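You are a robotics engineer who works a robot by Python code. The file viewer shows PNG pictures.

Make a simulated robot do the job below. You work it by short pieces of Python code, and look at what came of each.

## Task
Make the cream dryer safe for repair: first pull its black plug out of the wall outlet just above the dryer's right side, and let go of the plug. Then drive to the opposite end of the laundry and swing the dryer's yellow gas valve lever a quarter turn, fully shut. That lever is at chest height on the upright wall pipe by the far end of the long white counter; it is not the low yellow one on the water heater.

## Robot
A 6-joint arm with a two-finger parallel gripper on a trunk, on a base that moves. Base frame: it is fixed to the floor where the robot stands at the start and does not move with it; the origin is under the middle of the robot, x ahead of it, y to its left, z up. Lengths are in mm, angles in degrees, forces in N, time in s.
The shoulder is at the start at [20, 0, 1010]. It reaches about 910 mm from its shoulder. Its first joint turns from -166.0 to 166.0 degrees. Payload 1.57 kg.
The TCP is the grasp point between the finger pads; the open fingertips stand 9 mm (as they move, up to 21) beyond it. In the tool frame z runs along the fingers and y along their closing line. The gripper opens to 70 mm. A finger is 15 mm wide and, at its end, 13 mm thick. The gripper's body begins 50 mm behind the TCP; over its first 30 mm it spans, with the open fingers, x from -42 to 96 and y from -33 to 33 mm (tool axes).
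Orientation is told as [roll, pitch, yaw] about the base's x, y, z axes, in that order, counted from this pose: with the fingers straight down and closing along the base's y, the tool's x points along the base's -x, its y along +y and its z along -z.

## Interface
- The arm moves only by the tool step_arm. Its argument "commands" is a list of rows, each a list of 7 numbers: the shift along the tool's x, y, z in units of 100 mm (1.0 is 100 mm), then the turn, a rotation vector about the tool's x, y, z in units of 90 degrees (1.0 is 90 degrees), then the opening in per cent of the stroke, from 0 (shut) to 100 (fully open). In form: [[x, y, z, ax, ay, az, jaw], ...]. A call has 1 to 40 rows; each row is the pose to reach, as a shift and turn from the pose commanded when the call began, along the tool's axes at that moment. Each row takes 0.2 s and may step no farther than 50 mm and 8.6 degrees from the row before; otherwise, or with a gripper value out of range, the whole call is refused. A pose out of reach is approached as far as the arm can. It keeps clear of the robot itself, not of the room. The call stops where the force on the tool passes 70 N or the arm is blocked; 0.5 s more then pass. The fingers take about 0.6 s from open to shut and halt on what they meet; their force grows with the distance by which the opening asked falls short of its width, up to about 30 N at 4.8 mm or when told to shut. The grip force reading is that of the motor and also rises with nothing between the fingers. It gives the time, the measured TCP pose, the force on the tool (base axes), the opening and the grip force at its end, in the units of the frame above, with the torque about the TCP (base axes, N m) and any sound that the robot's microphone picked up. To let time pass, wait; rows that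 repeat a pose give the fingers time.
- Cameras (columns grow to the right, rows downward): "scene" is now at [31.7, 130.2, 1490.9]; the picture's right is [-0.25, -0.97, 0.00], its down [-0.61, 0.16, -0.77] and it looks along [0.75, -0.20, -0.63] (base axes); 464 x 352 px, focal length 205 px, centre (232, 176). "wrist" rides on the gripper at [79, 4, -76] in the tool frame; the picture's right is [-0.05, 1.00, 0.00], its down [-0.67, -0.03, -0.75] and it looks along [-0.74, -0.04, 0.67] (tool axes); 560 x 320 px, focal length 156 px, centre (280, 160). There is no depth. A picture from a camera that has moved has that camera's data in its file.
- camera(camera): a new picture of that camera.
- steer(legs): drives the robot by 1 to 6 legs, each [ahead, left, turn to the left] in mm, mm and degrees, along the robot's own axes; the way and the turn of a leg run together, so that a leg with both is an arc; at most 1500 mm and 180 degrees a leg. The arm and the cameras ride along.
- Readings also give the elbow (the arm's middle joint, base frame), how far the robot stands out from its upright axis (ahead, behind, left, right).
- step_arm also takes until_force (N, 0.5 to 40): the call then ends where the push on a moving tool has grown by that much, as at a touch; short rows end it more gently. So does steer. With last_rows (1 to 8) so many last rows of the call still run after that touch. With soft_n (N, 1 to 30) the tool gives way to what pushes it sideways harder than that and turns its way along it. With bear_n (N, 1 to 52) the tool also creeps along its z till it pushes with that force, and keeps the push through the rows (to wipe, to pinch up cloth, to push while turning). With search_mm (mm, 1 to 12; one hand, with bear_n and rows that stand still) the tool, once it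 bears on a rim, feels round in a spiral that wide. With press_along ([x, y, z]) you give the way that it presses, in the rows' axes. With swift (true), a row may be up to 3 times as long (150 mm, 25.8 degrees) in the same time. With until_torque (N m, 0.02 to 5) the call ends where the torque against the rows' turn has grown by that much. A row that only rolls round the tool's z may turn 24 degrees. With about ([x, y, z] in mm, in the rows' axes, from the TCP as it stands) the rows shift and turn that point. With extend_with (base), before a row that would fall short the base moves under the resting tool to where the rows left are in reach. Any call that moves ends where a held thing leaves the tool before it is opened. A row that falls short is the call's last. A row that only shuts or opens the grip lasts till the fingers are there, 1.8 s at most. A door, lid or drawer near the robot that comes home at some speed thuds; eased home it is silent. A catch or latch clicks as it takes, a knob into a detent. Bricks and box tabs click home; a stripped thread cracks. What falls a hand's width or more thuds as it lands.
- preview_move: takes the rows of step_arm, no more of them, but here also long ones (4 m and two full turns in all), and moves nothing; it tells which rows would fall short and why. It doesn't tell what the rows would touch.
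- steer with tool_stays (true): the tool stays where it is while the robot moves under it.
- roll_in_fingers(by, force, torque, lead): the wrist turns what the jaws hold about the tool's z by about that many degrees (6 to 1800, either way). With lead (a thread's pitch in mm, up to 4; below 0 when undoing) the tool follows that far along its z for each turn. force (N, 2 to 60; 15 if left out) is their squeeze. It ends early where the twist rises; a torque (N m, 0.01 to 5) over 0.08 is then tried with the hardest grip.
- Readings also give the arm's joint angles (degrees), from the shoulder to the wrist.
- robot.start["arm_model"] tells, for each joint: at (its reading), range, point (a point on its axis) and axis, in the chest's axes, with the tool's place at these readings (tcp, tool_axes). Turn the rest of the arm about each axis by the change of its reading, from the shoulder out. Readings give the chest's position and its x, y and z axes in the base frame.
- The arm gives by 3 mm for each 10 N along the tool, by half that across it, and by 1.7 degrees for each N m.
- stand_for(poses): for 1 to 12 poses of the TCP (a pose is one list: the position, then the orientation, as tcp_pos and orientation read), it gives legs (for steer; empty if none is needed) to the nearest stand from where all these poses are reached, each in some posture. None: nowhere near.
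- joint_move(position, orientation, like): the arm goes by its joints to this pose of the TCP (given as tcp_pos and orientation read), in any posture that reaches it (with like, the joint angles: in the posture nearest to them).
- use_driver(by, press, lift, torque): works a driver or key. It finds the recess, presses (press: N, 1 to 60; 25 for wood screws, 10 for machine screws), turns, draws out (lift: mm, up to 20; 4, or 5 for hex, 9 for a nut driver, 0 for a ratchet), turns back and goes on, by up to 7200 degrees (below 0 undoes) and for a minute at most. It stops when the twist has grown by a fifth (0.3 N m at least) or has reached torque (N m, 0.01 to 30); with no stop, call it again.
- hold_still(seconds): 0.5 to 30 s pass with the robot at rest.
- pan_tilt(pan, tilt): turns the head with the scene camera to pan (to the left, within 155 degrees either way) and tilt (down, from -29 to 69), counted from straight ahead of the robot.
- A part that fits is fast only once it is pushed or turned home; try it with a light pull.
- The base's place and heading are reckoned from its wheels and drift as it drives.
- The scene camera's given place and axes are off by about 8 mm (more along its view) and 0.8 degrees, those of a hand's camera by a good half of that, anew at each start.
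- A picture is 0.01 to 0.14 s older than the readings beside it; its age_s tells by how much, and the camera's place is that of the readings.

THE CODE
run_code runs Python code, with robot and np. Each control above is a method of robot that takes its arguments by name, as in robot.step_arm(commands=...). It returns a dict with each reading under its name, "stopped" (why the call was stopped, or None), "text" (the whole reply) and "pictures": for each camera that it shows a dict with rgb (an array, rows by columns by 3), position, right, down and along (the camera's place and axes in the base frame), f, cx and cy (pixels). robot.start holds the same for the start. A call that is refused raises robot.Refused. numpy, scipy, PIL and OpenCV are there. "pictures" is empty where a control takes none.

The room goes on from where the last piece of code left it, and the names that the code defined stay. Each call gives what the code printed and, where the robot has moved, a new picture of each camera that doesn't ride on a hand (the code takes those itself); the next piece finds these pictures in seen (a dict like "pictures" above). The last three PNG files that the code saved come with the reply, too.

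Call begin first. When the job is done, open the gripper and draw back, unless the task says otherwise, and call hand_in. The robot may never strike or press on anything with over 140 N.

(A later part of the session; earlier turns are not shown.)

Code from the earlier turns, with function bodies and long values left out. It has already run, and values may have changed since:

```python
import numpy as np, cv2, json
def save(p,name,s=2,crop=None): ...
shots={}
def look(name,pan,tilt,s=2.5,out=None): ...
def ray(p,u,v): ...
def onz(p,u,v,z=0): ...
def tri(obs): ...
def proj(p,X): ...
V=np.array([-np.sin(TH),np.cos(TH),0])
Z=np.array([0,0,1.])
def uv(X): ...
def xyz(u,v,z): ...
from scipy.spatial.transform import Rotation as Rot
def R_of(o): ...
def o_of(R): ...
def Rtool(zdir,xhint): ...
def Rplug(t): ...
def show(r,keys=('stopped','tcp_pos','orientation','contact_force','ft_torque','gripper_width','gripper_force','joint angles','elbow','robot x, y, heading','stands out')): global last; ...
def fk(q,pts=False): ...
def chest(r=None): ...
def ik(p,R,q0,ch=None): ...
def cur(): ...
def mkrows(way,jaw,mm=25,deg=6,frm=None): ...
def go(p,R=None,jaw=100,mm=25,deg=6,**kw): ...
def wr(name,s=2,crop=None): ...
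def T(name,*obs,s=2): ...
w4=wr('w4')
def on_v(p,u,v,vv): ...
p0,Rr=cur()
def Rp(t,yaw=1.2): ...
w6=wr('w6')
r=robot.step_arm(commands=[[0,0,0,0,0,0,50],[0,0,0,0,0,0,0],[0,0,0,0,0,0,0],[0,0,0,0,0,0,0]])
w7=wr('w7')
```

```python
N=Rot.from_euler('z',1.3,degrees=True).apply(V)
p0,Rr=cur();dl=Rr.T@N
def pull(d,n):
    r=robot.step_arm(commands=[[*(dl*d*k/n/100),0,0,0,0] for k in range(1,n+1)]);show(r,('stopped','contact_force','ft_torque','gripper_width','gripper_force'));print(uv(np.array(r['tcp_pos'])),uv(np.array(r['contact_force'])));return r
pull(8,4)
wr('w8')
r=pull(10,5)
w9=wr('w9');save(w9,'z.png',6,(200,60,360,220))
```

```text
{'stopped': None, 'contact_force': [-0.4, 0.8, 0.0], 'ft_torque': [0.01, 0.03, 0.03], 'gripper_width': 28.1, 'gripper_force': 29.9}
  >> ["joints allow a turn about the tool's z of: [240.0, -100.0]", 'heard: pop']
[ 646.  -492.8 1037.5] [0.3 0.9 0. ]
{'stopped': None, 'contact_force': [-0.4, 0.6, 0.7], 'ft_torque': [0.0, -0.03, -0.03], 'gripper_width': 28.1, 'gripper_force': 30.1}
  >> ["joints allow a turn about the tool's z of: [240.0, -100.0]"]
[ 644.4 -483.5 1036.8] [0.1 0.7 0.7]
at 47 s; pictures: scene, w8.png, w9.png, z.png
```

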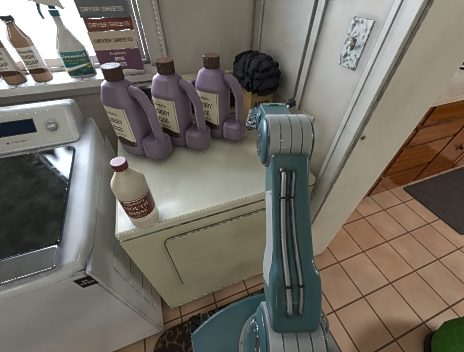

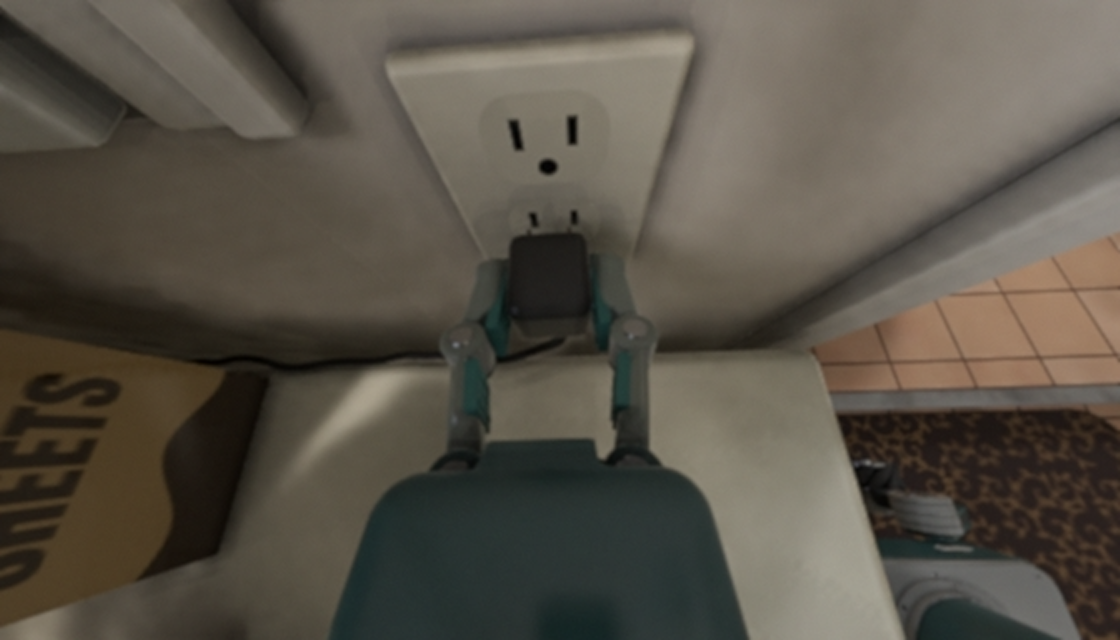

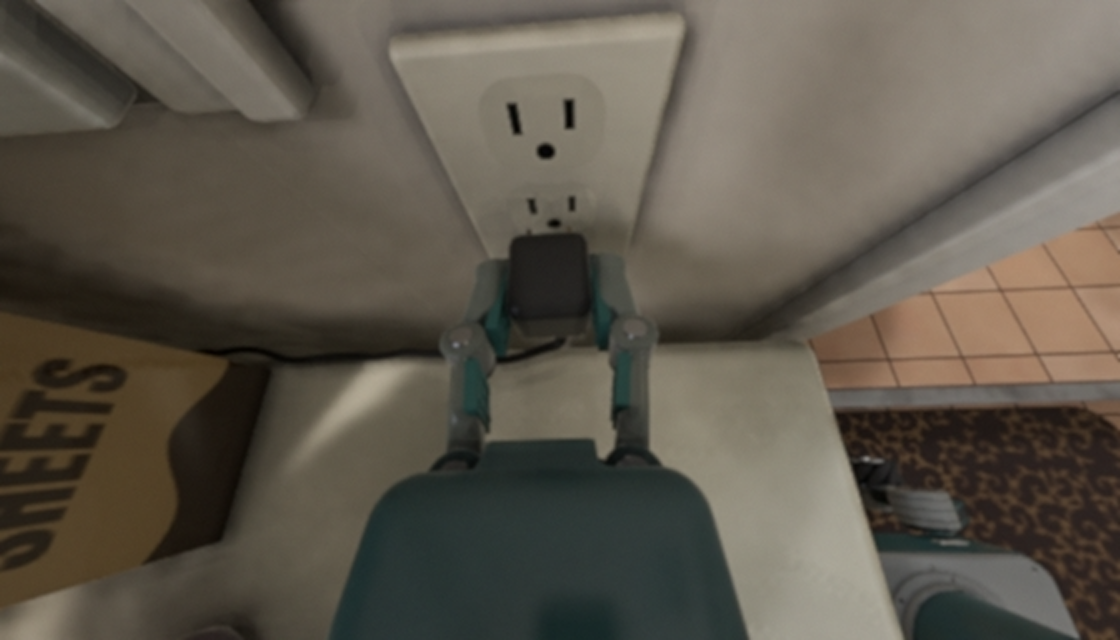

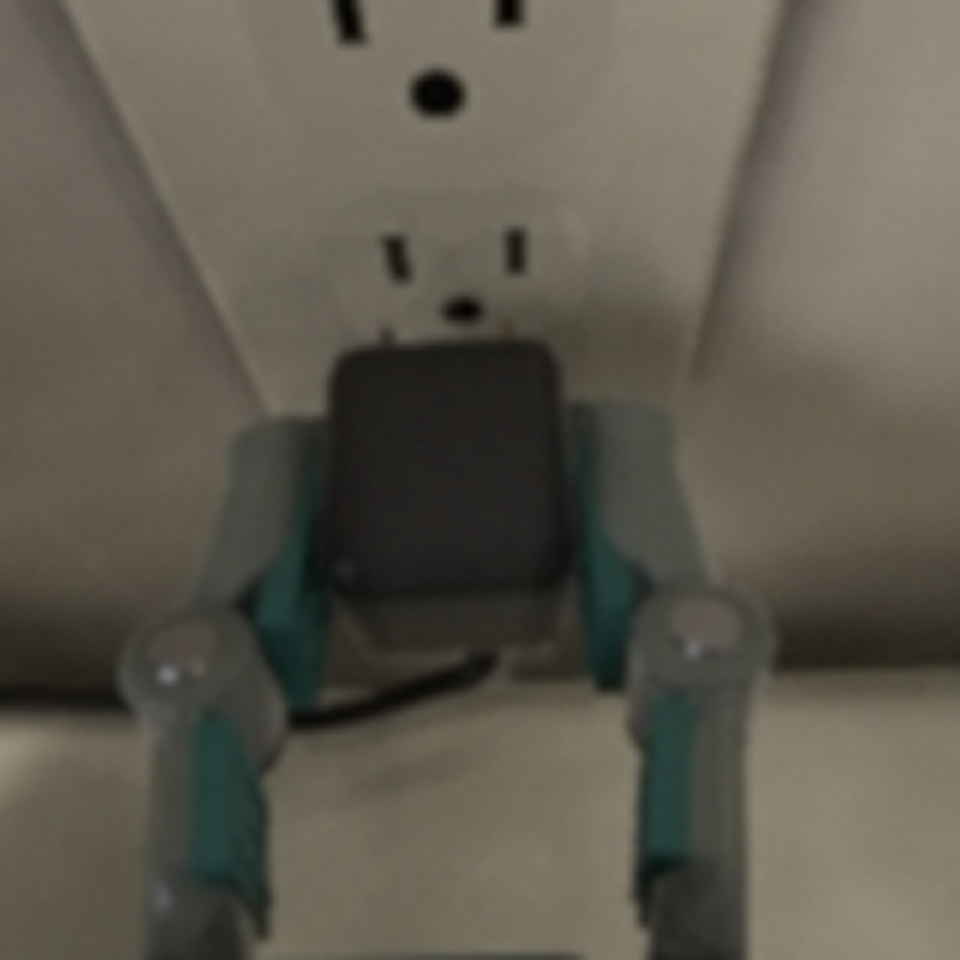

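```python
go(xyz(645,-445,1025),Rp(26),jaw=0,mm=8,until_force=6)
go(xyz(645,-425,975),Rp(40),jaw=0,mm=8,deg=3,until_force=6)
wr('w10')
```

```text
{'stopped': None, 'tcp_pos': [774.0, 122.3, 1026.0], 'orientation': [0.0, 64.4, 134.4], 'contact_force': [0.3, -0.7, -0.6], 'ft_torque': [0.04, 0.02, 0.04], 'gripper_width': 28.1, 'gripper_force': 29.3, 'joint angles': [14.8, 41.7, 0.0, 78.7, -74.1, 64.7, -66.6], 'elbow': [364.5, 86.1, 1256.2], 'robot x, y, heading': [115.2, -58.3, 43.2], 'stands out': [653.0, 373.0, 333.0, 347.0]}
  >> ["joints allow a turn about the tool's z of: [240.0, -100.0]"]
   uv [ 646.4 -442.9 1026. ]
{'stopped': None, 'tcp_pos': [761.2, 131.8, 975.4], 'orientation': [0.0, 50.1, 134.5], 'contact_force': [-2.1, -1.5, 4.0], 'ft_torque': [-0.04, 0.01, -0.01], 'gripper_width': 28.1, 'gripper_force': 30.0, 'joint angles': [15.7, 42.5, 0.0, 79.1, -59.7, 58.4, -73.1], 'elbow': [369.3, 81.0, 1252.2], 'robot x, y, heading': [115.2, -58.3, 43.2], 'stands out': [650.0, 373.0, 333.0, 331.0]}
  >> ["joints allow a turn about the tool's z of: [240.0, -90.0]"]
   uv [ 643.6 -427.2  975.4]
at 52 s; pictures: scene, w10.png
```

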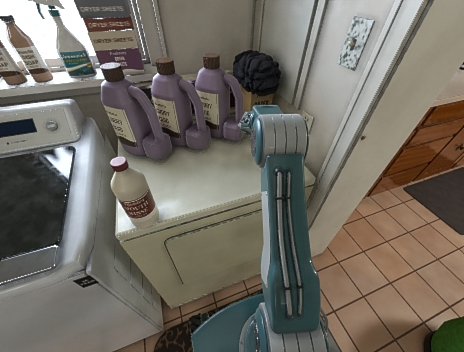

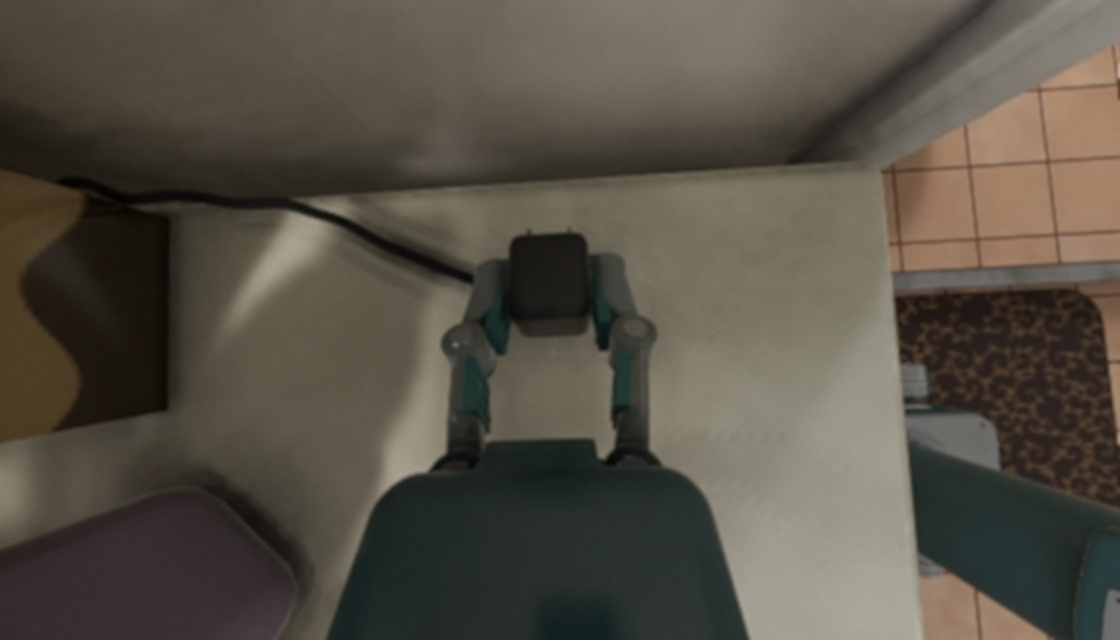

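```python
r=robot.hold_still(seconds=0.6);show(r,('contact_force','ft_torque'))
go(xyz(635,-423,960),Rp(40),jaw=0,mm=4,until_force=5)
r=robot.hold_still(seconds=0.6);show(r,('contact_force','ft_torque'))
wr('w11')
```

```text
{'contact_force': [-1.6, -1.2, 4.0], 'ft_torque': [0.02, -0.01, 0.01]}
  >> ['mean force: [-1.54, -0.84, 3.18]']
{'stopped': None, 'tcp_pos': [752.8, 128.6, 963.0], 'orientation': [0.1, 49.9, 134.7], 'contact_force': [-2.5, -2.4, 7.5], 'ft_torque': [-0.04, -0.02, -0.02], 'gripper_width': 28.1, 'gripper_force': 30.1, 'joint angles': [15.7, 42.0, 0.0, 82.1, -60.8, 57.0, -70.9], 'elbow': [367.8, 84.2, 1253.6], 'robot x, y, heading': [115.2, -58.3, 43.2], 'stands out': [642.0, 373.0, 333.0, 331.0]}
  >> ["joints allow a turn about the tool's z of: [240.0, -100.0]"]
   uv [ 635.3 -423.8  963. ]
{'contact_force': [-1.6, -3.0, 7.6], 'ft_torque': [-0.01, 0.07, -0.04]}
  >> ['mean force: [-2.22, -2.2, 7.11]']
at 54 s; pictures: scene, w11.png
```

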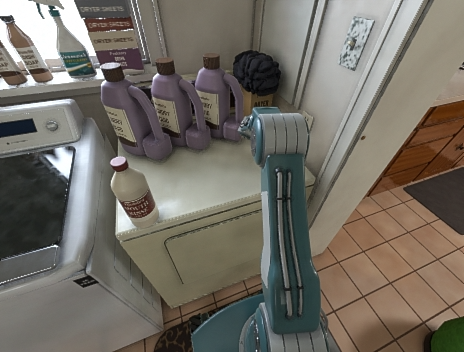

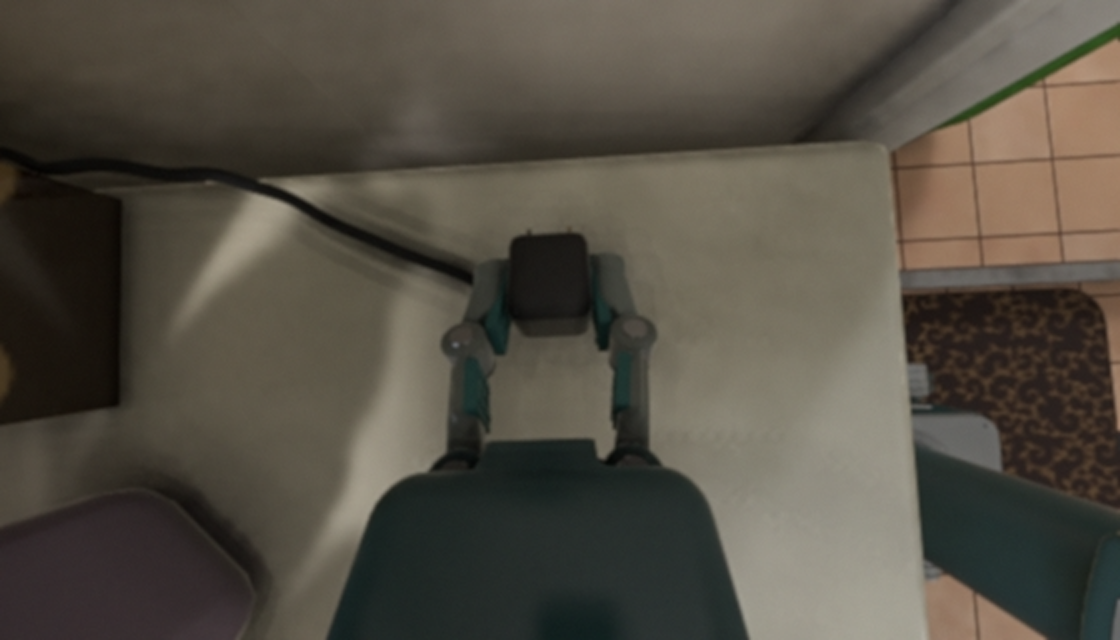

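```python
def Rlean(th,t=40): return Rot.from_rotvec(V*np.radians(-th)).as_matrix()@Rp(t)
def F():
    r=robot.hold_still(seconds=0.6);show(r,('ft_torque','gripper_width'))
go(xyz(630,-420,975),Rp(40),jaw=0,mm=5)
F()
go(xyz(615,-420,968),Rlean(35,42),jaw=0,mm=5,deg=3,until_force=6)
F()
wr('w12')
```

```text
{'stopped': None, 'tcp_pos': [747.3, 128.6, 972.8], 'orientation': [-0.2, 49.9, 134.6], 'contact_force': [0.8, -0.9, 2.5], 'ft_torque': [0.07, -0.08, 0.04], 'gripper_width': 28.1, 'gripper_force': 29.9, 'joint angles': [15.5, 40.4, 0.0, 83.3, -60.6, 57.1, -71.0], 'elbow': [364.2, 80.2, 1265.3], 'robot x, y, heading': [115.2, -58.2, 43.2], 'stands out': [637.0, 373.0, 333.0, 331.0]}
  >> ["joints allow a turn about the tool's z of: [240.0, -100.0]"]
   uv [ 631.3 -420.   972.8]
{'ft_torque': [0.04, -0.07, -0.03], 'gripper_width': 28.1}
  >> ['mean force: [0.6, -0.28, 1.59]']
{'stopped': None, 'tcp_pos': [736.3, 116.9, 967.5], 'orientation': [-46.6, 37.7, 101.7], 'contact_force': [0.8, -0.9, -0.2], 'ft_torque': [0.05, 0.0, 0.0], 'gripper_width': 28.1, 'gripper_force': 29.6, 'joint angles': [18.7, 31.7, 0.0, 104.0, -95.9, 35.3, -12.7], 'elbow': [330.6, 50.7, 1298.6], 'robot x, y, heading': [115.2, -58.3, 43.2], 'stands out': [603.0, 373.0, 333.0, 332.0]}
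  >> ["joints allow a turn about the tool's z of: [180.0, -160.0]"]
   uv [ 615.3 -421.   967.5]
{'ft_torque': [0.03, -0.01, -0.04], 'gripper_width': 28.1}
  >> ['mean force: [-0.01, -0.68, 0.48]']
at 59 s; pictures: scene, w12.png
```

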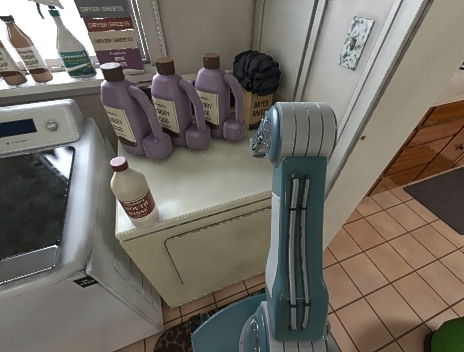

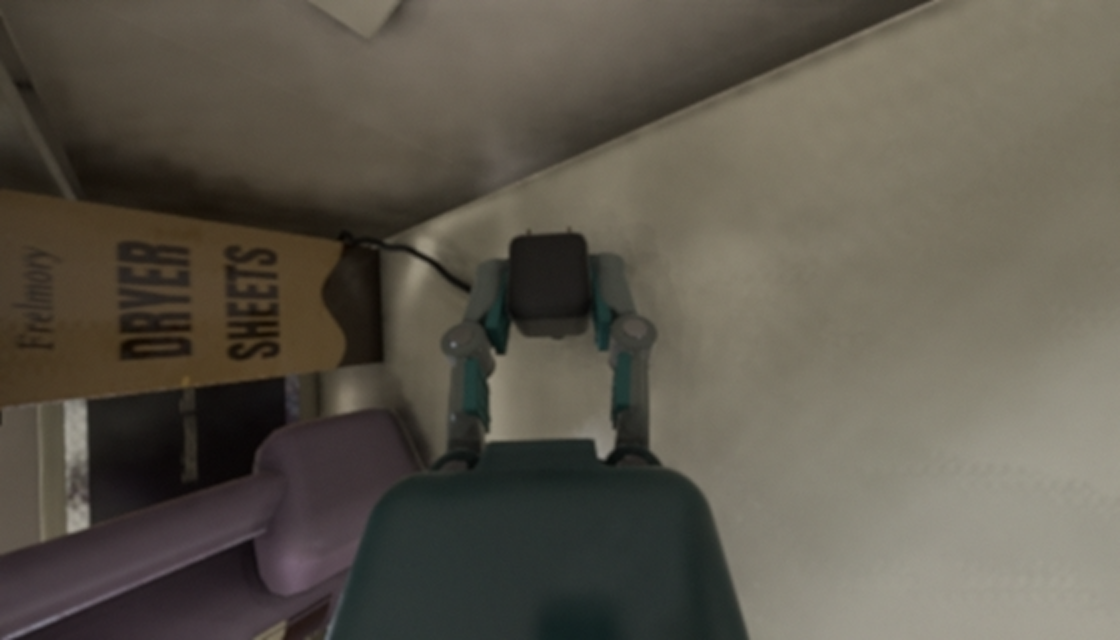

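```python
Rn=Rlean(48,42)
print(ik(xyz(603,-418,952),Rn,last['joint angles']))
go(xyz(603,-418,953),Rn,jaw=0,mm=3,deg=2,until_force=3)
F()
wr('w13')
```

```text
(array([  19.5,   31.7,    0. ,  111.1, -120.5,   38.2,   20.3]), np.float64(3.884998308090719e-10))
{'stopped': None, 'tcp_pos': [724.3, 109.9, 953.1], 'orientation': [-59.8, 30.6, 94.3], 'contact_force': [0.1, 0.6, 1.3], 'ft_torque': [0.02, 0.01, -0.06], 'gripper_width': 28.1, 'gripper_force': 29.6, 'joint angles': [19.6, 31.7, 0.0, 111.7, -121.4, 38.7, 21.3], 'elbow': [332.5, 46.8, 1298.2], 'robot x, y, heading': [115.2, -58.3, 43.2], 'stands out': [590.0, 373.0, 333.0, 332.0]}
  >> ["joints allow a turn about the tool's z of: [150.0, -190.0]"]
   uv [ 601.8 -417.8  953.1]
{'ft_torque': [0.02, -0.02, -0.04], 'gripper_width': 28.1}
  >> ['mean force: [0.34, -0.09, 0.55]']
at 62 s; pictures: scene, w13.png
```

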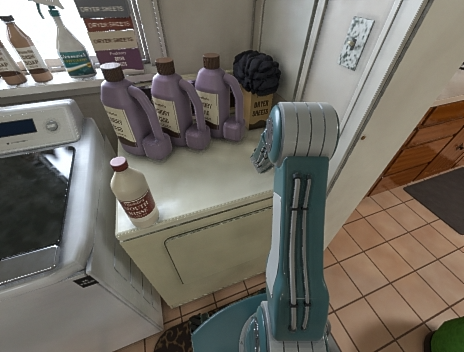

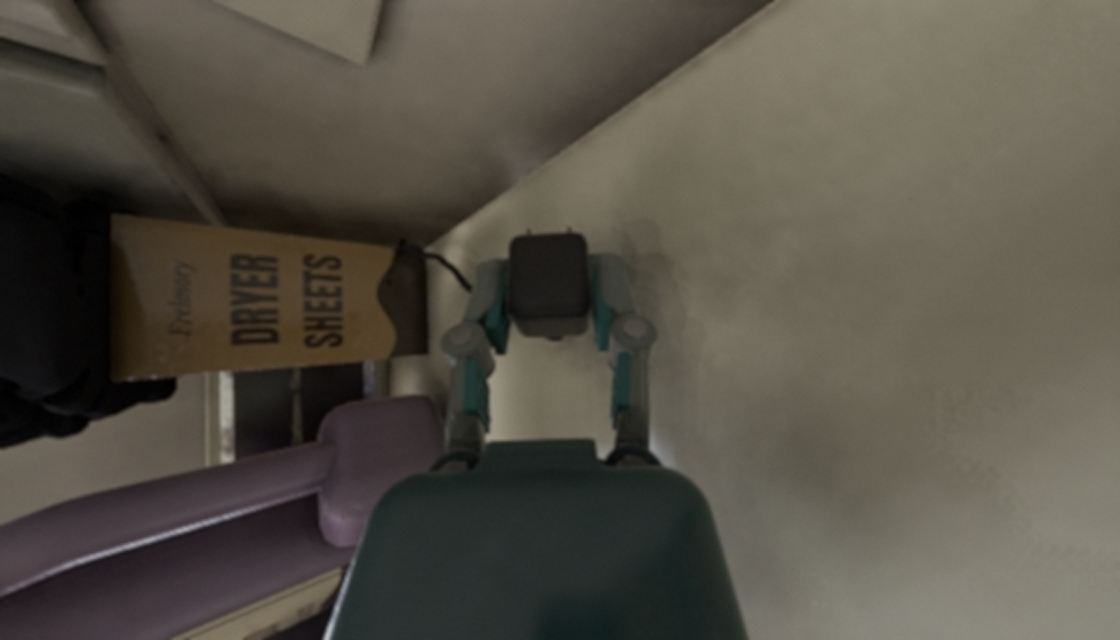

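```python
r=robot.step_arm(commands=[[0,0,0,0,0,0,46],[0,0,0,0,0,0,51],[0,0,0,0,0,0,56],[0,0,0,0,0,0,56]]);show(r)
wr('w14')
p0,Rr=cur()
go(p0-Rr[:,2]*45,Rr,jaw=58,mm=4,until_force=4)
wr('w15')
```

```text
{'stopped': None, 'tcp_pos': [724.3, 110.2, 952.4], 'orientation': [-59.5, 30.6, 94.6], 'contact_force': [0.5, -0.1, -0.3], 'ft_torque': [-0.02, -0.02, -0.01], 'gripper_width': 39.6, 'gripper_force': 0.1, 'joint angles': [19.7, 31.7, 0.0, 111.7, -121.8, 38.4, 21.3], 'elbow': [329.4, 44.4, 1299.6], 'robot x, y, heading': [115.2, -58.3, 43.2], 'stands out': [593.0, 373.0, 333.0, 332.0]}
  >> ['mean force: [0.03, 0.07, -0.16]', "joints allow a turn about the tool's z of: [150.0, -190.0]"]
{'stopped': None, 'tcp_pos': [686.9, 120.1, 972.6], 'orientation': [-59.6, 30.7, 94.8], 'contact_force': [-0.6, -0.3, -0.3], 'ft_torque': [-0.01, 0.0, 0.01], 'gripper_width': 40.3, 'gripper_force': 0.0, 'joint angles': [16.5, 25.9, 0.0, 117.8, -118.2, 40.2, 20.0], 'elbow': [299.7, 45.4, 1320.0], 'robot x, y, heading': [115.2, -58.3, 43.2], 'stands out': [571.0, 373.0, 333.0, 332.0]}
  >> ["joints allow a turn about the tool's z of: [150.0, -190.0]"]
   uv [ 581.6 -384.7  972.6]
at 66 s; pictures: scene, w14.png, w15.png
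```

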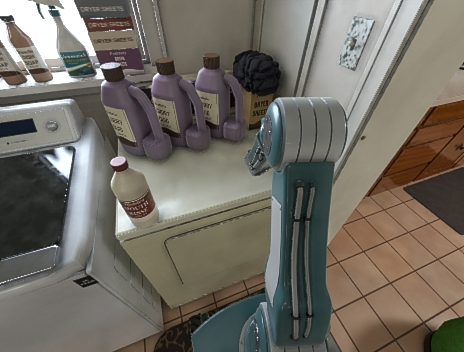

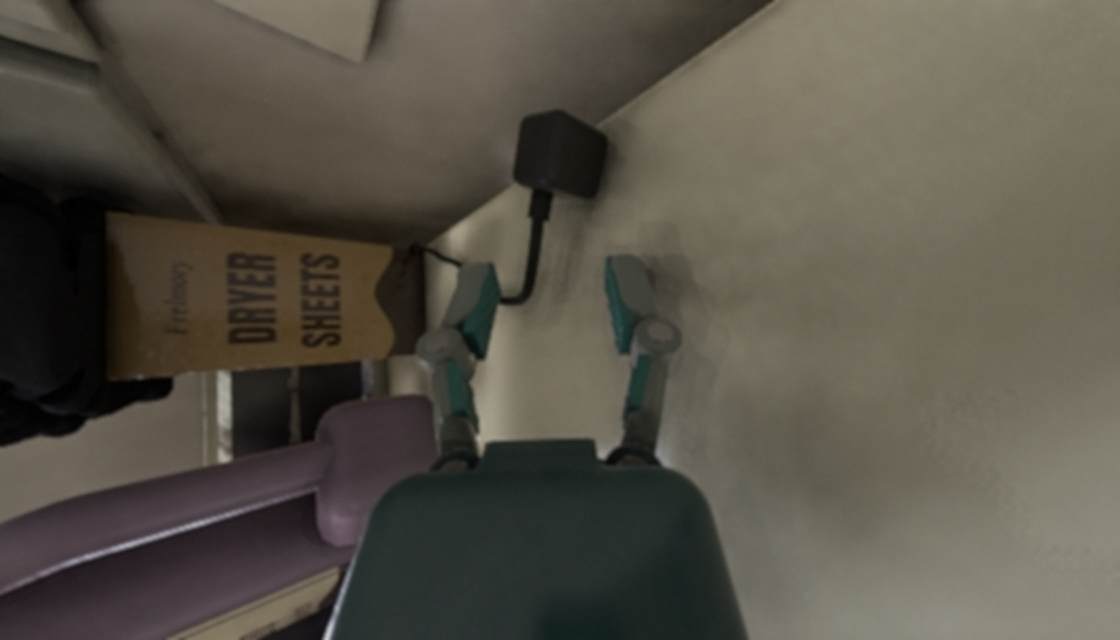

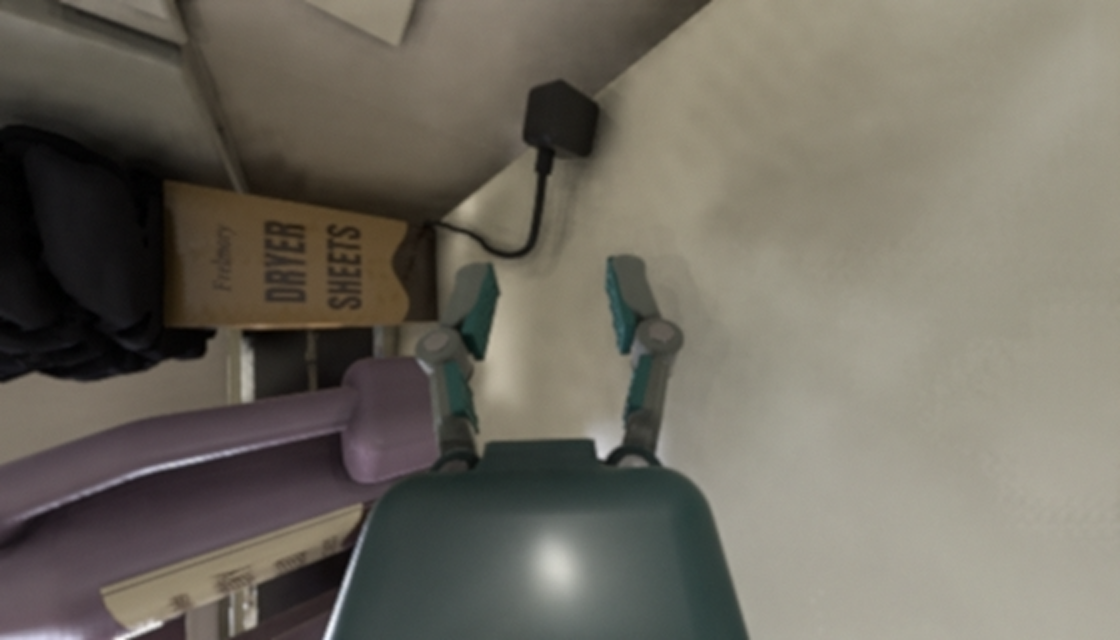

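```python
go(xyz(560,-370,1060),Rlean(30,35),jaw=70,mm=15,deg=4)
go(xyz(520,-370,1130),Rp(25),jaw=100,mm=15,deg=4)
wr('w16')
go(xyz(370,-300,1200),Rp(30),jaw=100,mm=25,deg=4)
look('m',-25,45)
```

```text
{'stopped': None, 'tcp_pos': [656.5, 117.2, 1060.4], 'orientation': [-45.6, 45.7, 98.3], 'contact_force': [-0.3, 0.1, 0.3], 'ft_torque': [0.03, 0.0, 0.0], 'gripper_width': 49.7, 'gripper_force': 0.0, 'joint angles': [11.9, 16.9, 0.0, 111.8, -82.7, 48.5, -27.6], 'elbow': [251.6, 32.4, 1346.6], 'robot x, y, heading': [115.1, -58.3, 43.2], 'stands out': [553.0, 373.0, 333.0, 332.0]}
  >> ["joints allow a turn about the tool's z of: [200.0, -140.0]"]
   uv [ 557.5 -365.9 1060.4]
{'stopped': None, 'tcp_pos': [633.6, 86.7, 1129.7], 'orientation': [-0.2, 64.7, 134.8], 'contact_force': [0.3, -0.2, 0.6], 'ft_torque': [-0.02, 0.0, 0.0], 'gripper_width': 70.2, 'gripper_force': 0.0, 'joint angles': [10.1, 14.4, 0.0, 105.0, -72.2, 68.5, -66.5], 'elbow': [234.3, 27.2, 1349.4], 'robot x, y, heading': [115.2, -58.3, 43.2], 'stands out': [528.0, 373.0, 333.0, 332.0]}
  >> ["joints allow a turn about the tool's z of: [230.0, -100.0]"]
   uv [ 519.9 -372.3 1129.7]
{'stopped': None, 'tcp_pos': [473.4, 35.0, 1202.0], 'orientation': [0.0, 60.4, 134.6], 'contact_force': [0.3, -0.5, 0.1], 'ft_torque': [-0.01, 0.02, 0.0], 'gripper_width': 70.2, 'gripper_force': 0.1, 'joint angles': [2.8, -14.1, 0.0, 122.6, -62.7, 77.8, -75.5], 'elbow': [88.4, -76.7, 1370.1], 'robot x, y, heading': [115.2, -58.3, 43.2], 'stands out': [376.0, 374.0, 333.0, 332.0]}
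  >> ["joints allow a turn about the tool's z of: [240.0, -90.0]"]
   uv [ 368.  -299.8 1202. ]
m None [  49.2   41.8 1481.8] [ 0.7  0.2 -0.7]
at 73 s; pictures: scene, w16.png, m.png
```

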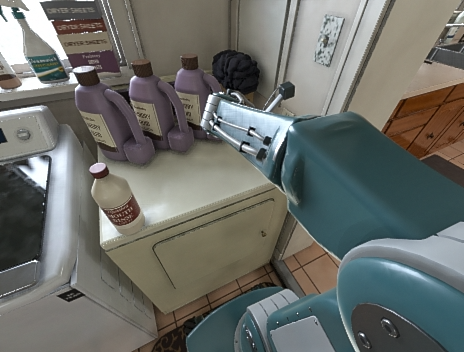

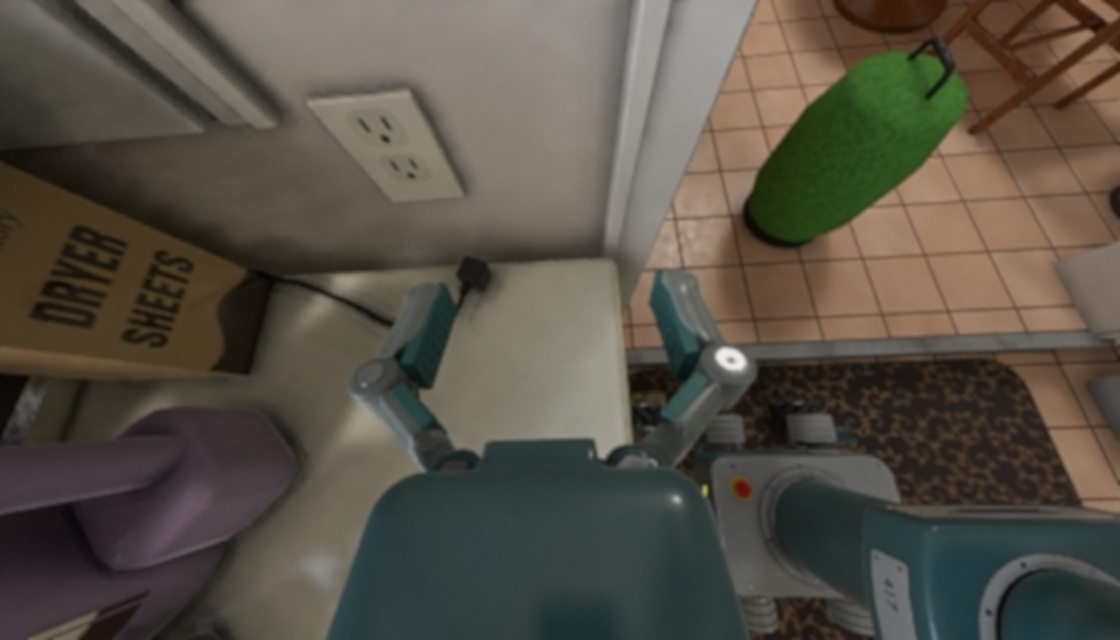

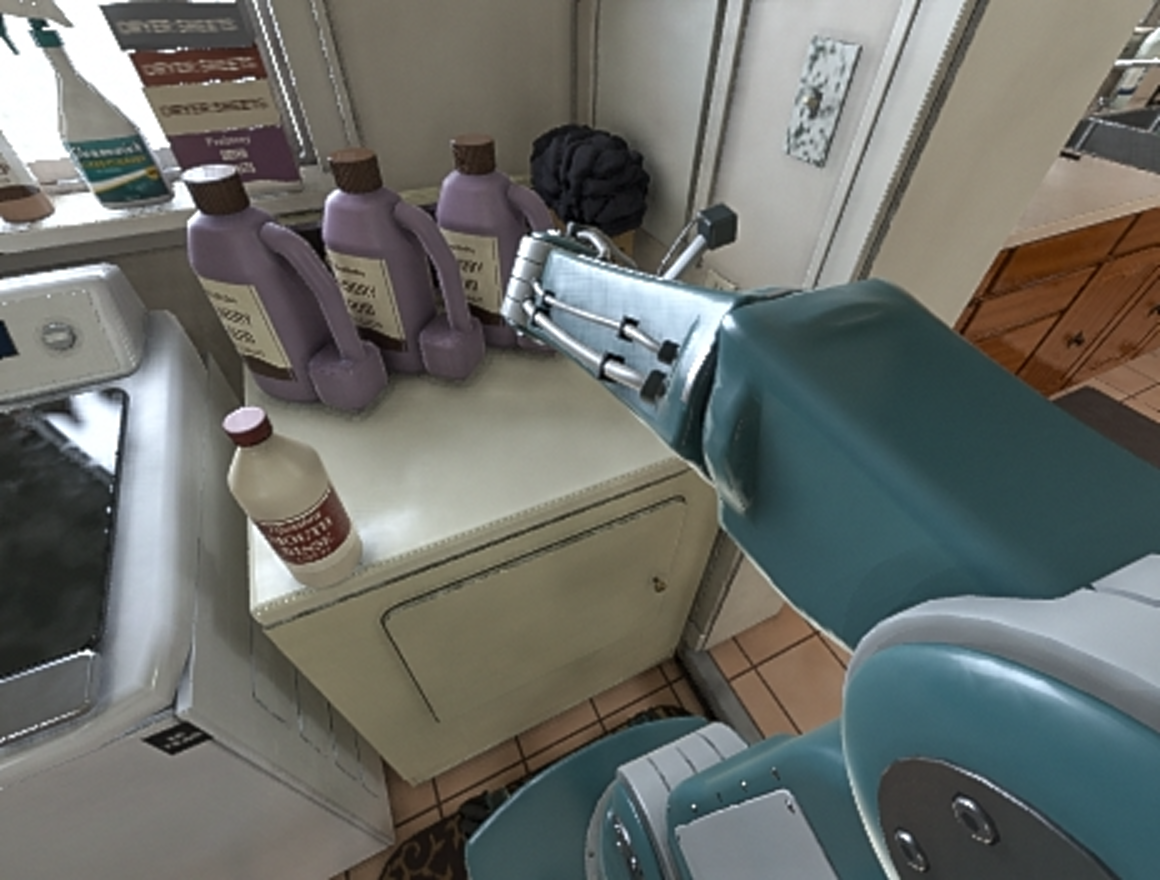

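```python
r=robot.steer(legs=[[-550,0,0]]);show(r)
r=robot.steer(legs=[[-250,600,0]]);show(r);print(uv(chest()[0]))
p=look('n',-25,25)
look('o',150,40)
```

```text
{'stopped': None, 'tcp_pos': [80.4, -346.9, 1200.0], 'orientation': [0.0, 60.5, 135.3], 'contact_force': [-0.1, -1.2, 0.5], 'ft_torque': [0.04, 0.0, 0.02], 'gripper_width': 70.2, 'gripper_force': 0.1, 'joint angles': [2.9, -14.1, 0.0, 122.7, -62.7, 77.7, -75.4], 'elbow': [-299.0, -461.9, 1370.2], 'robot x, y, heading': [-275.3, -441.8, 44.1], 'stands out': [375.0, 372.0, 333.0, 332.0]}
{'stopped': None, 'tcp_pos': [-529.4, -75.9, 1200.5], 'orientation': [0.1, 60.7, 136.2], 'contact_force': [0.4, -0.4, 0.3], 'ft_torque': [0.01, 0.01, -0.01], 'gripper_width': 70.2, 'gripper_force': 0.0, 'joint angles': [5.1, -14.0, 0.0, 122.4, -62.6, 75.7, -76.7], 'elbow': [-911.1, -198.2, 1371.6], 'robot x, y, heading': [-883.4, -180.5, 45.1], 'stands out': [376.0, 360.0, 318.0, 322.0]}
[-764.1  488.9 1011. ]
n None [-948.9  -67.1 1512.3] [ 0.9  0.3 -0.4]
o None [-1134.4  -125.8  1485.8] [-0.7 -0.2 -0.6]
at 85 s; pictures: scene, n.png, o.png
```

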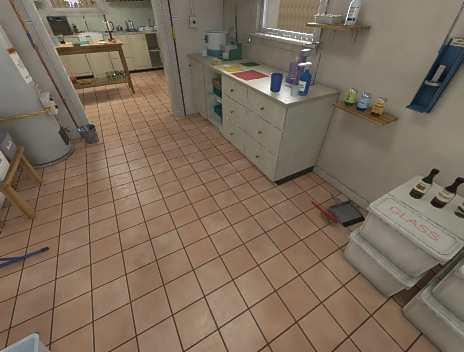

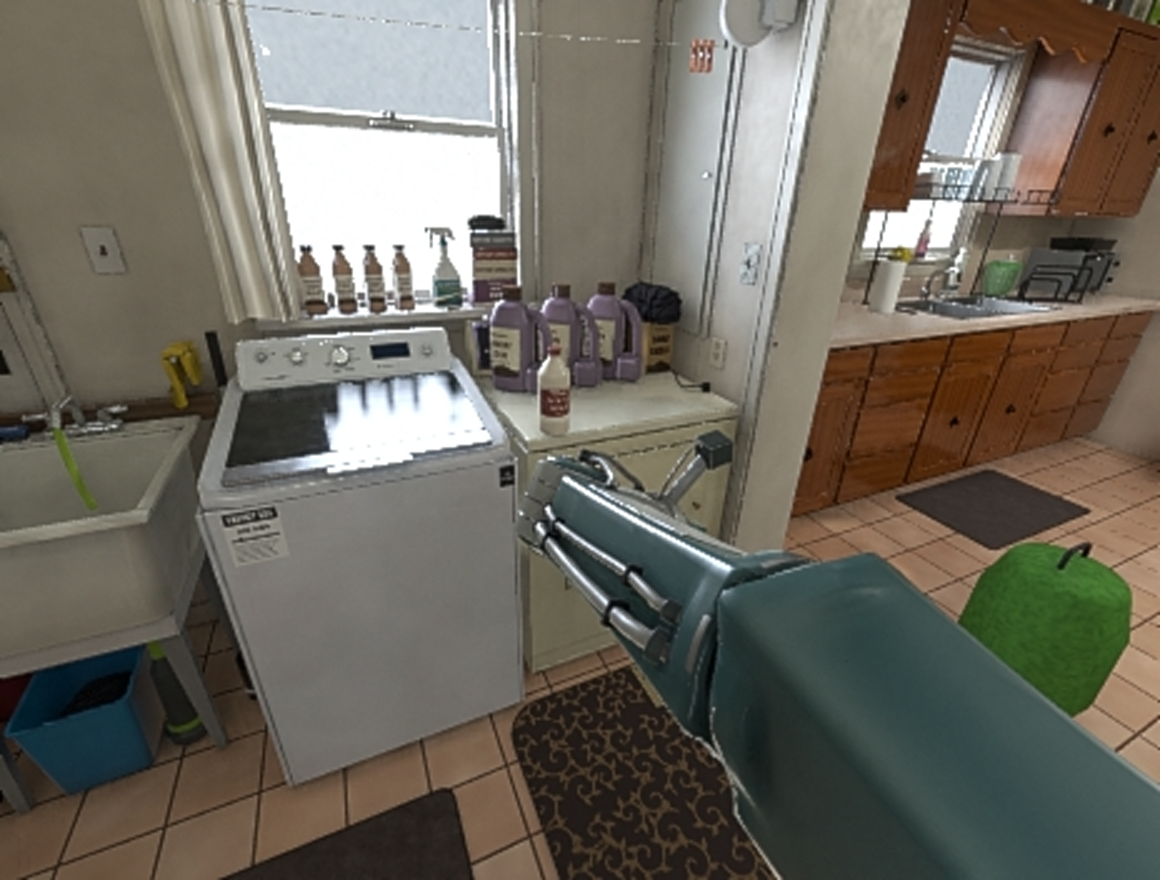

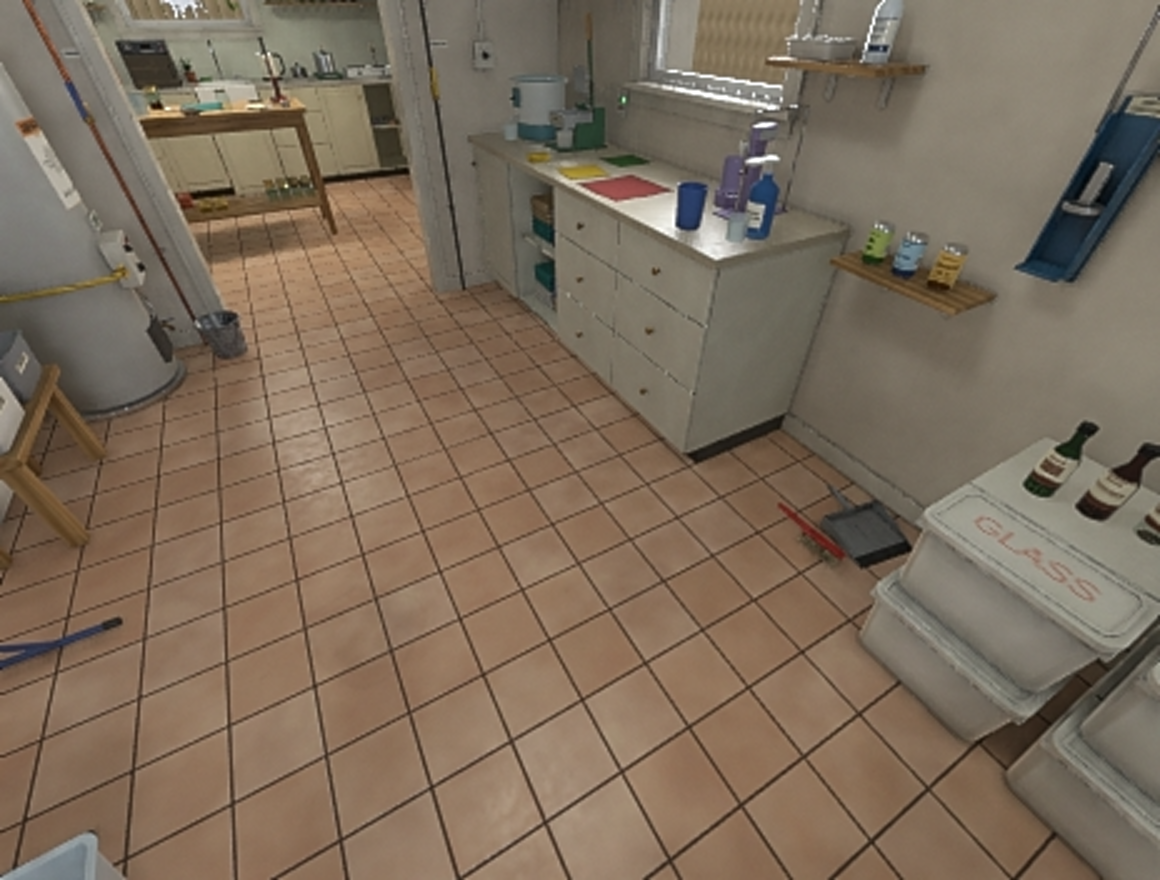

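```python
r=robot.steer(legs=[[-300,350,0],[0,0,178.3]]);show(r);print(uv(chest()[0]))
r=robot.steer(legs=[[1400,-150,0]]);show(r);print(uv(chest()[0]))
look('p',0,20)
```

```text
{'stopped': None, 'tcp_pos': [-1704.8, -243.4, 1198.9], 'orientation': [0.1, 60.5, -44.5], 'contact_force': [0.4, 0.0, 0.4], 'ft_torque': [0.03, -0.01, -0.01], 'gripper_width': 70.2, 'gripper_force': 0.0, 'joint angles': [2.8, -14.1, 0.0, 122.4, -62.6, 77.9, -75.7], 'elbow': [-1321.9, -127.4, 1372.6], 'robot x, y, heading': [-1343.9, -145.5, -135.7], 'stands out': [376.0, 371.0, 330.0, 330.0]}
[-1079.6   820.1  1009.1]
{'stopped': None, 'tcp_pos': [-2767.2, -1141.6, 1199.7], 'orientation': [0.2, 60.5, -42.2], 'contact_force': [0.2, -0.1, 0.0], 'ft_torque': [0.02, -0.01, -0.01], 'gripper_width': 70.2, 'gripper_force': 0.0, 'joint angles': [2.8, -14.1, 0.0, 122.4, -62.6, 78.0, -75.7], 'elbow': [-2390.4, -1010.8, 1370.0], 'robot x, y, heading': [-2414.3, -1027.0, -133.3], 'stands out': [376.0, 369.0, 329.0, 326.0]}
[-2461.9   909.5  1008.9]
p None [-2331.3 -1167.5  1520.6] [-0.6 -0.7 -0.3]
at 104 s; pictures: scene, p.png
```

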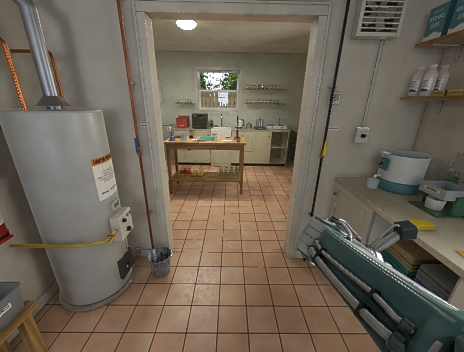

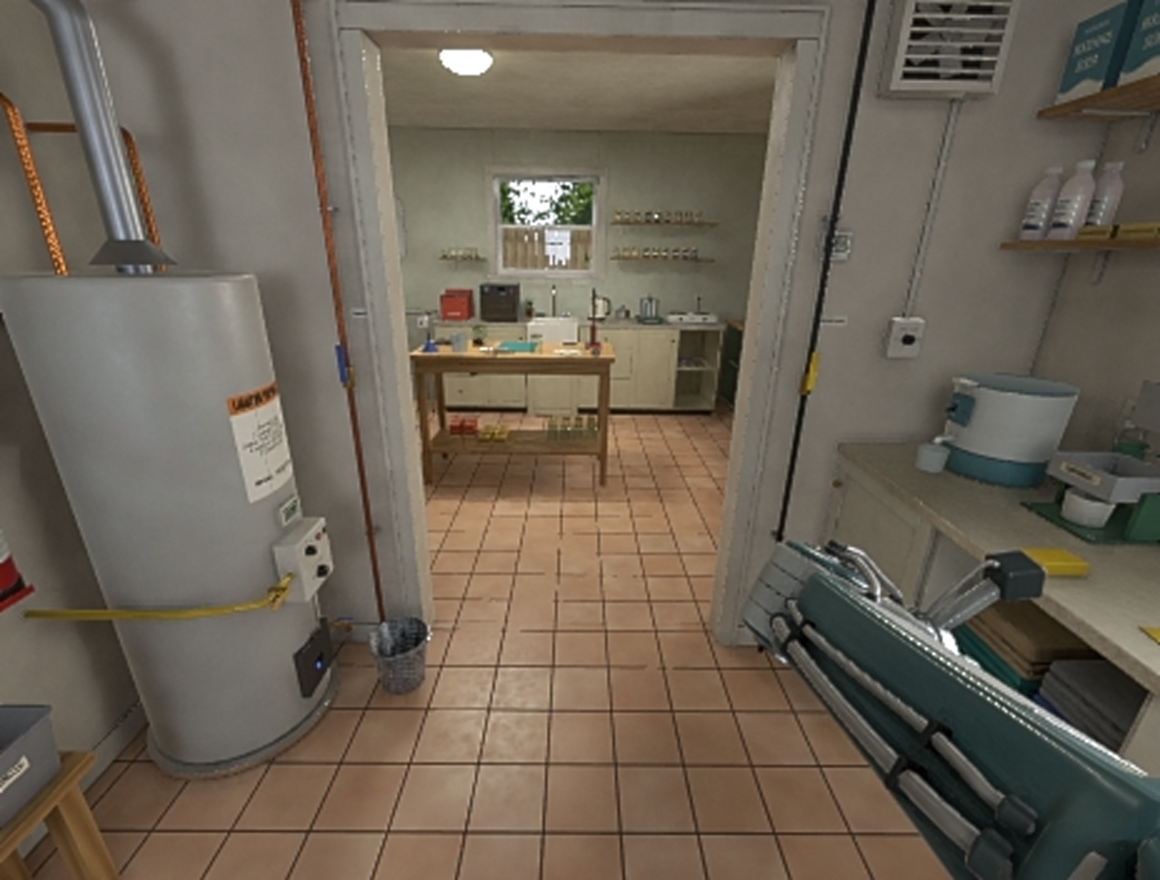

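```python
p=shots['p']
def ang(a,b): d=b-a;return np.degrees(np.arctan2(d[1],d[0]))
P=lambda u,v,z=0:onz(p,u/2.5,v/2.5,z)
print(ang(P(543,870),P(556,600)),ang(P(624,870),P(604,600)),ang(P(100,831),P(880,832)),ang(P(430,666),P(780,667)))
c,C=chest()
loc=lambda X:C.T@(X-np.array([c[0],c[1],0]))
print('jambR',loc(P(718,645)),'jambL',loc(P(430,640)),'counter far corner',loc(P(838,445,900)),'counter edge',loc(P(1160,685,900)))
r=robot.steer(legs=[[500,-200,0]]);show(r)
q=look('q',-15,15)
save(q,'z.png',6,(220,90,340,230))
```

```text
-132.6112446123817 -133.20735194214268 136.5693510248812 136.43600088081624
jambR [1748.3 -420.3    0.6] jambL [1778.5  778.5    1.1] counter far corner [1702.5 -740.8  900.4] counter edge [ 652.6 -736.6  900. ]
{'stopped': None, 'tcp_pos': [-3244.0, -1371.0, 1198.1], 'orientation': [0.1, 60.6, -42.1], 'contact_force': [0.3, 0.6, 0.6], 'ft_torque': [-0.03, 0.0, 0.0], 'gripper_width': 70.2, 'gripper_force': 0.0, 'joint angles': [2.8, -14.1, 0.0, 122.4, -62.6, 77.9, -75.7], 'elbow': [-2865.6, -1235.8, 1372.9], 'robot x, y, heading': [-2891.5, -1256.3, -133.2], 'stands out': [376.0, 366.0, 336.0, 329.0]}
q None [-2826.6 -1375.1  1529.4] [-0.8 -0.5 -0.3]
at 109 s; pictures: scene, q.png, z.png
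```

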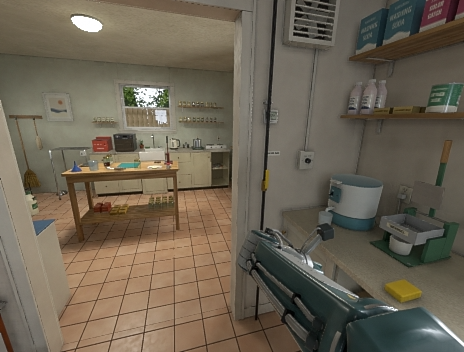

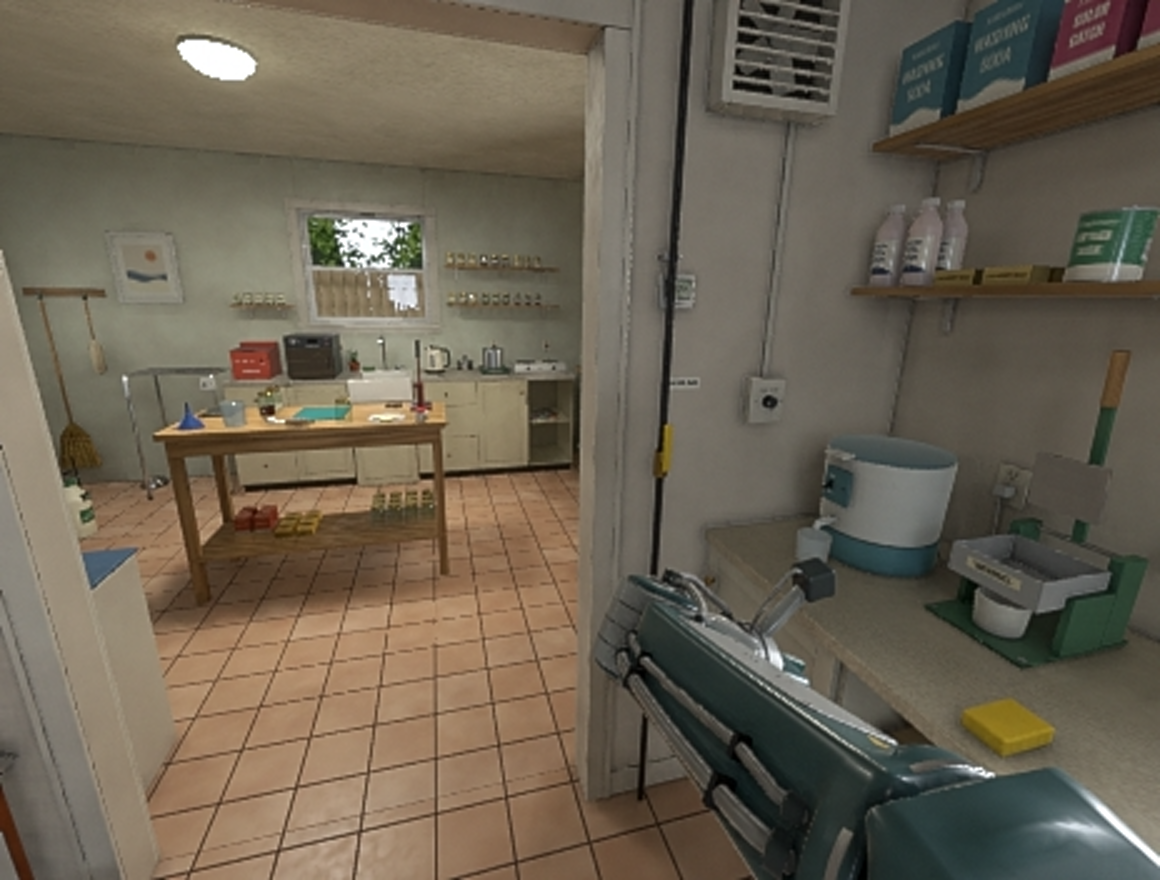

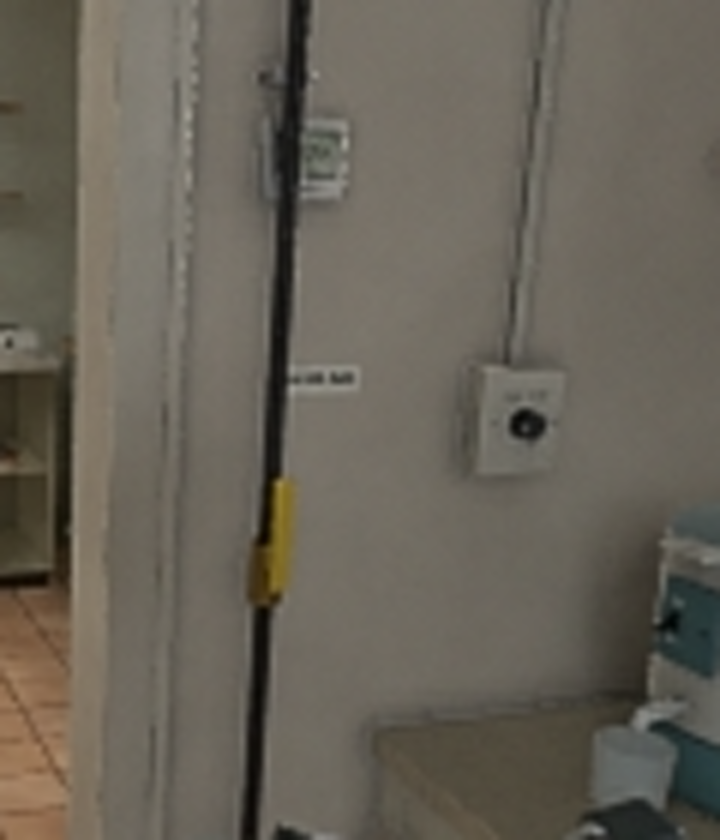

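```python
TH=np.radians(-133.3)
U=np.array([np.cos(TH),np.sin(TH),0]);V=np.array([-np.sin(TH),np.cos(TH),0])
c,C=chest();print('base',uv(c))
T('lever top',('p',815,353),('q',667,425),s=2.5)
T('lever bottom',('p',810,393),('q',665,476),s=2.5)
print('pipe foot',uv(onz(q,640/2.5,799/2.5)),'jamb',uv(onz(q,587/2.5,800/2.5)),'counter',uv(onz(q,705/2.5,528/2.5,900)),uv(onz(q,930/2.5,745/2.5,900)))
def Rw(t,roll=0):
    t=np.radians(t);R=Rtool(U*np.cos(t)-Z*np.sin(t),Z)
    return Rot.from_rotvec(U*np.radians(roll)).as_matrix()@R
b=uv(c)
tgt=xyz(b[0]+480,b[1]-200,1180)
print(ik(tgt,Rw(0),last['joint angles']))
rows=mkrows([(tgt,Rw(0))],100);print(len(rows),robot.preview_move(commands=rows)['text'])
```

```text
base [ 2898.3 -1240.5  1009.2]
lever top [ 4213.1 -1706.1  1199.6] [2.5, 2.5]
lever bottom [ 4143.4 -1676.6  1076.2] [4.1, 4.1]
pipe foot [ 4127.2 -1629.6     0. ] jamb [ 4167.3 -1465.6     0. ] counter [ 4161.9 -1813.3   900. ] [ 3398.  -1769.6   900. ]
(array([  36.7,   -1.3,    0. ,  129.1,  -50.4,  -50.7, -142.5]), np.float64(4.1859346431591733e-13))
16 would fall short: row 11, 12, 13, 14, 15, 16 (row 11: joint 4 at its end (1 is at the shoulder); short by 3.0 mm and 2.0 degrees; another posture of the arm reaches the last pose; with extend_with the robot looks for a place from which the rows are in reach)
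at 109 s; pictures: scene
```

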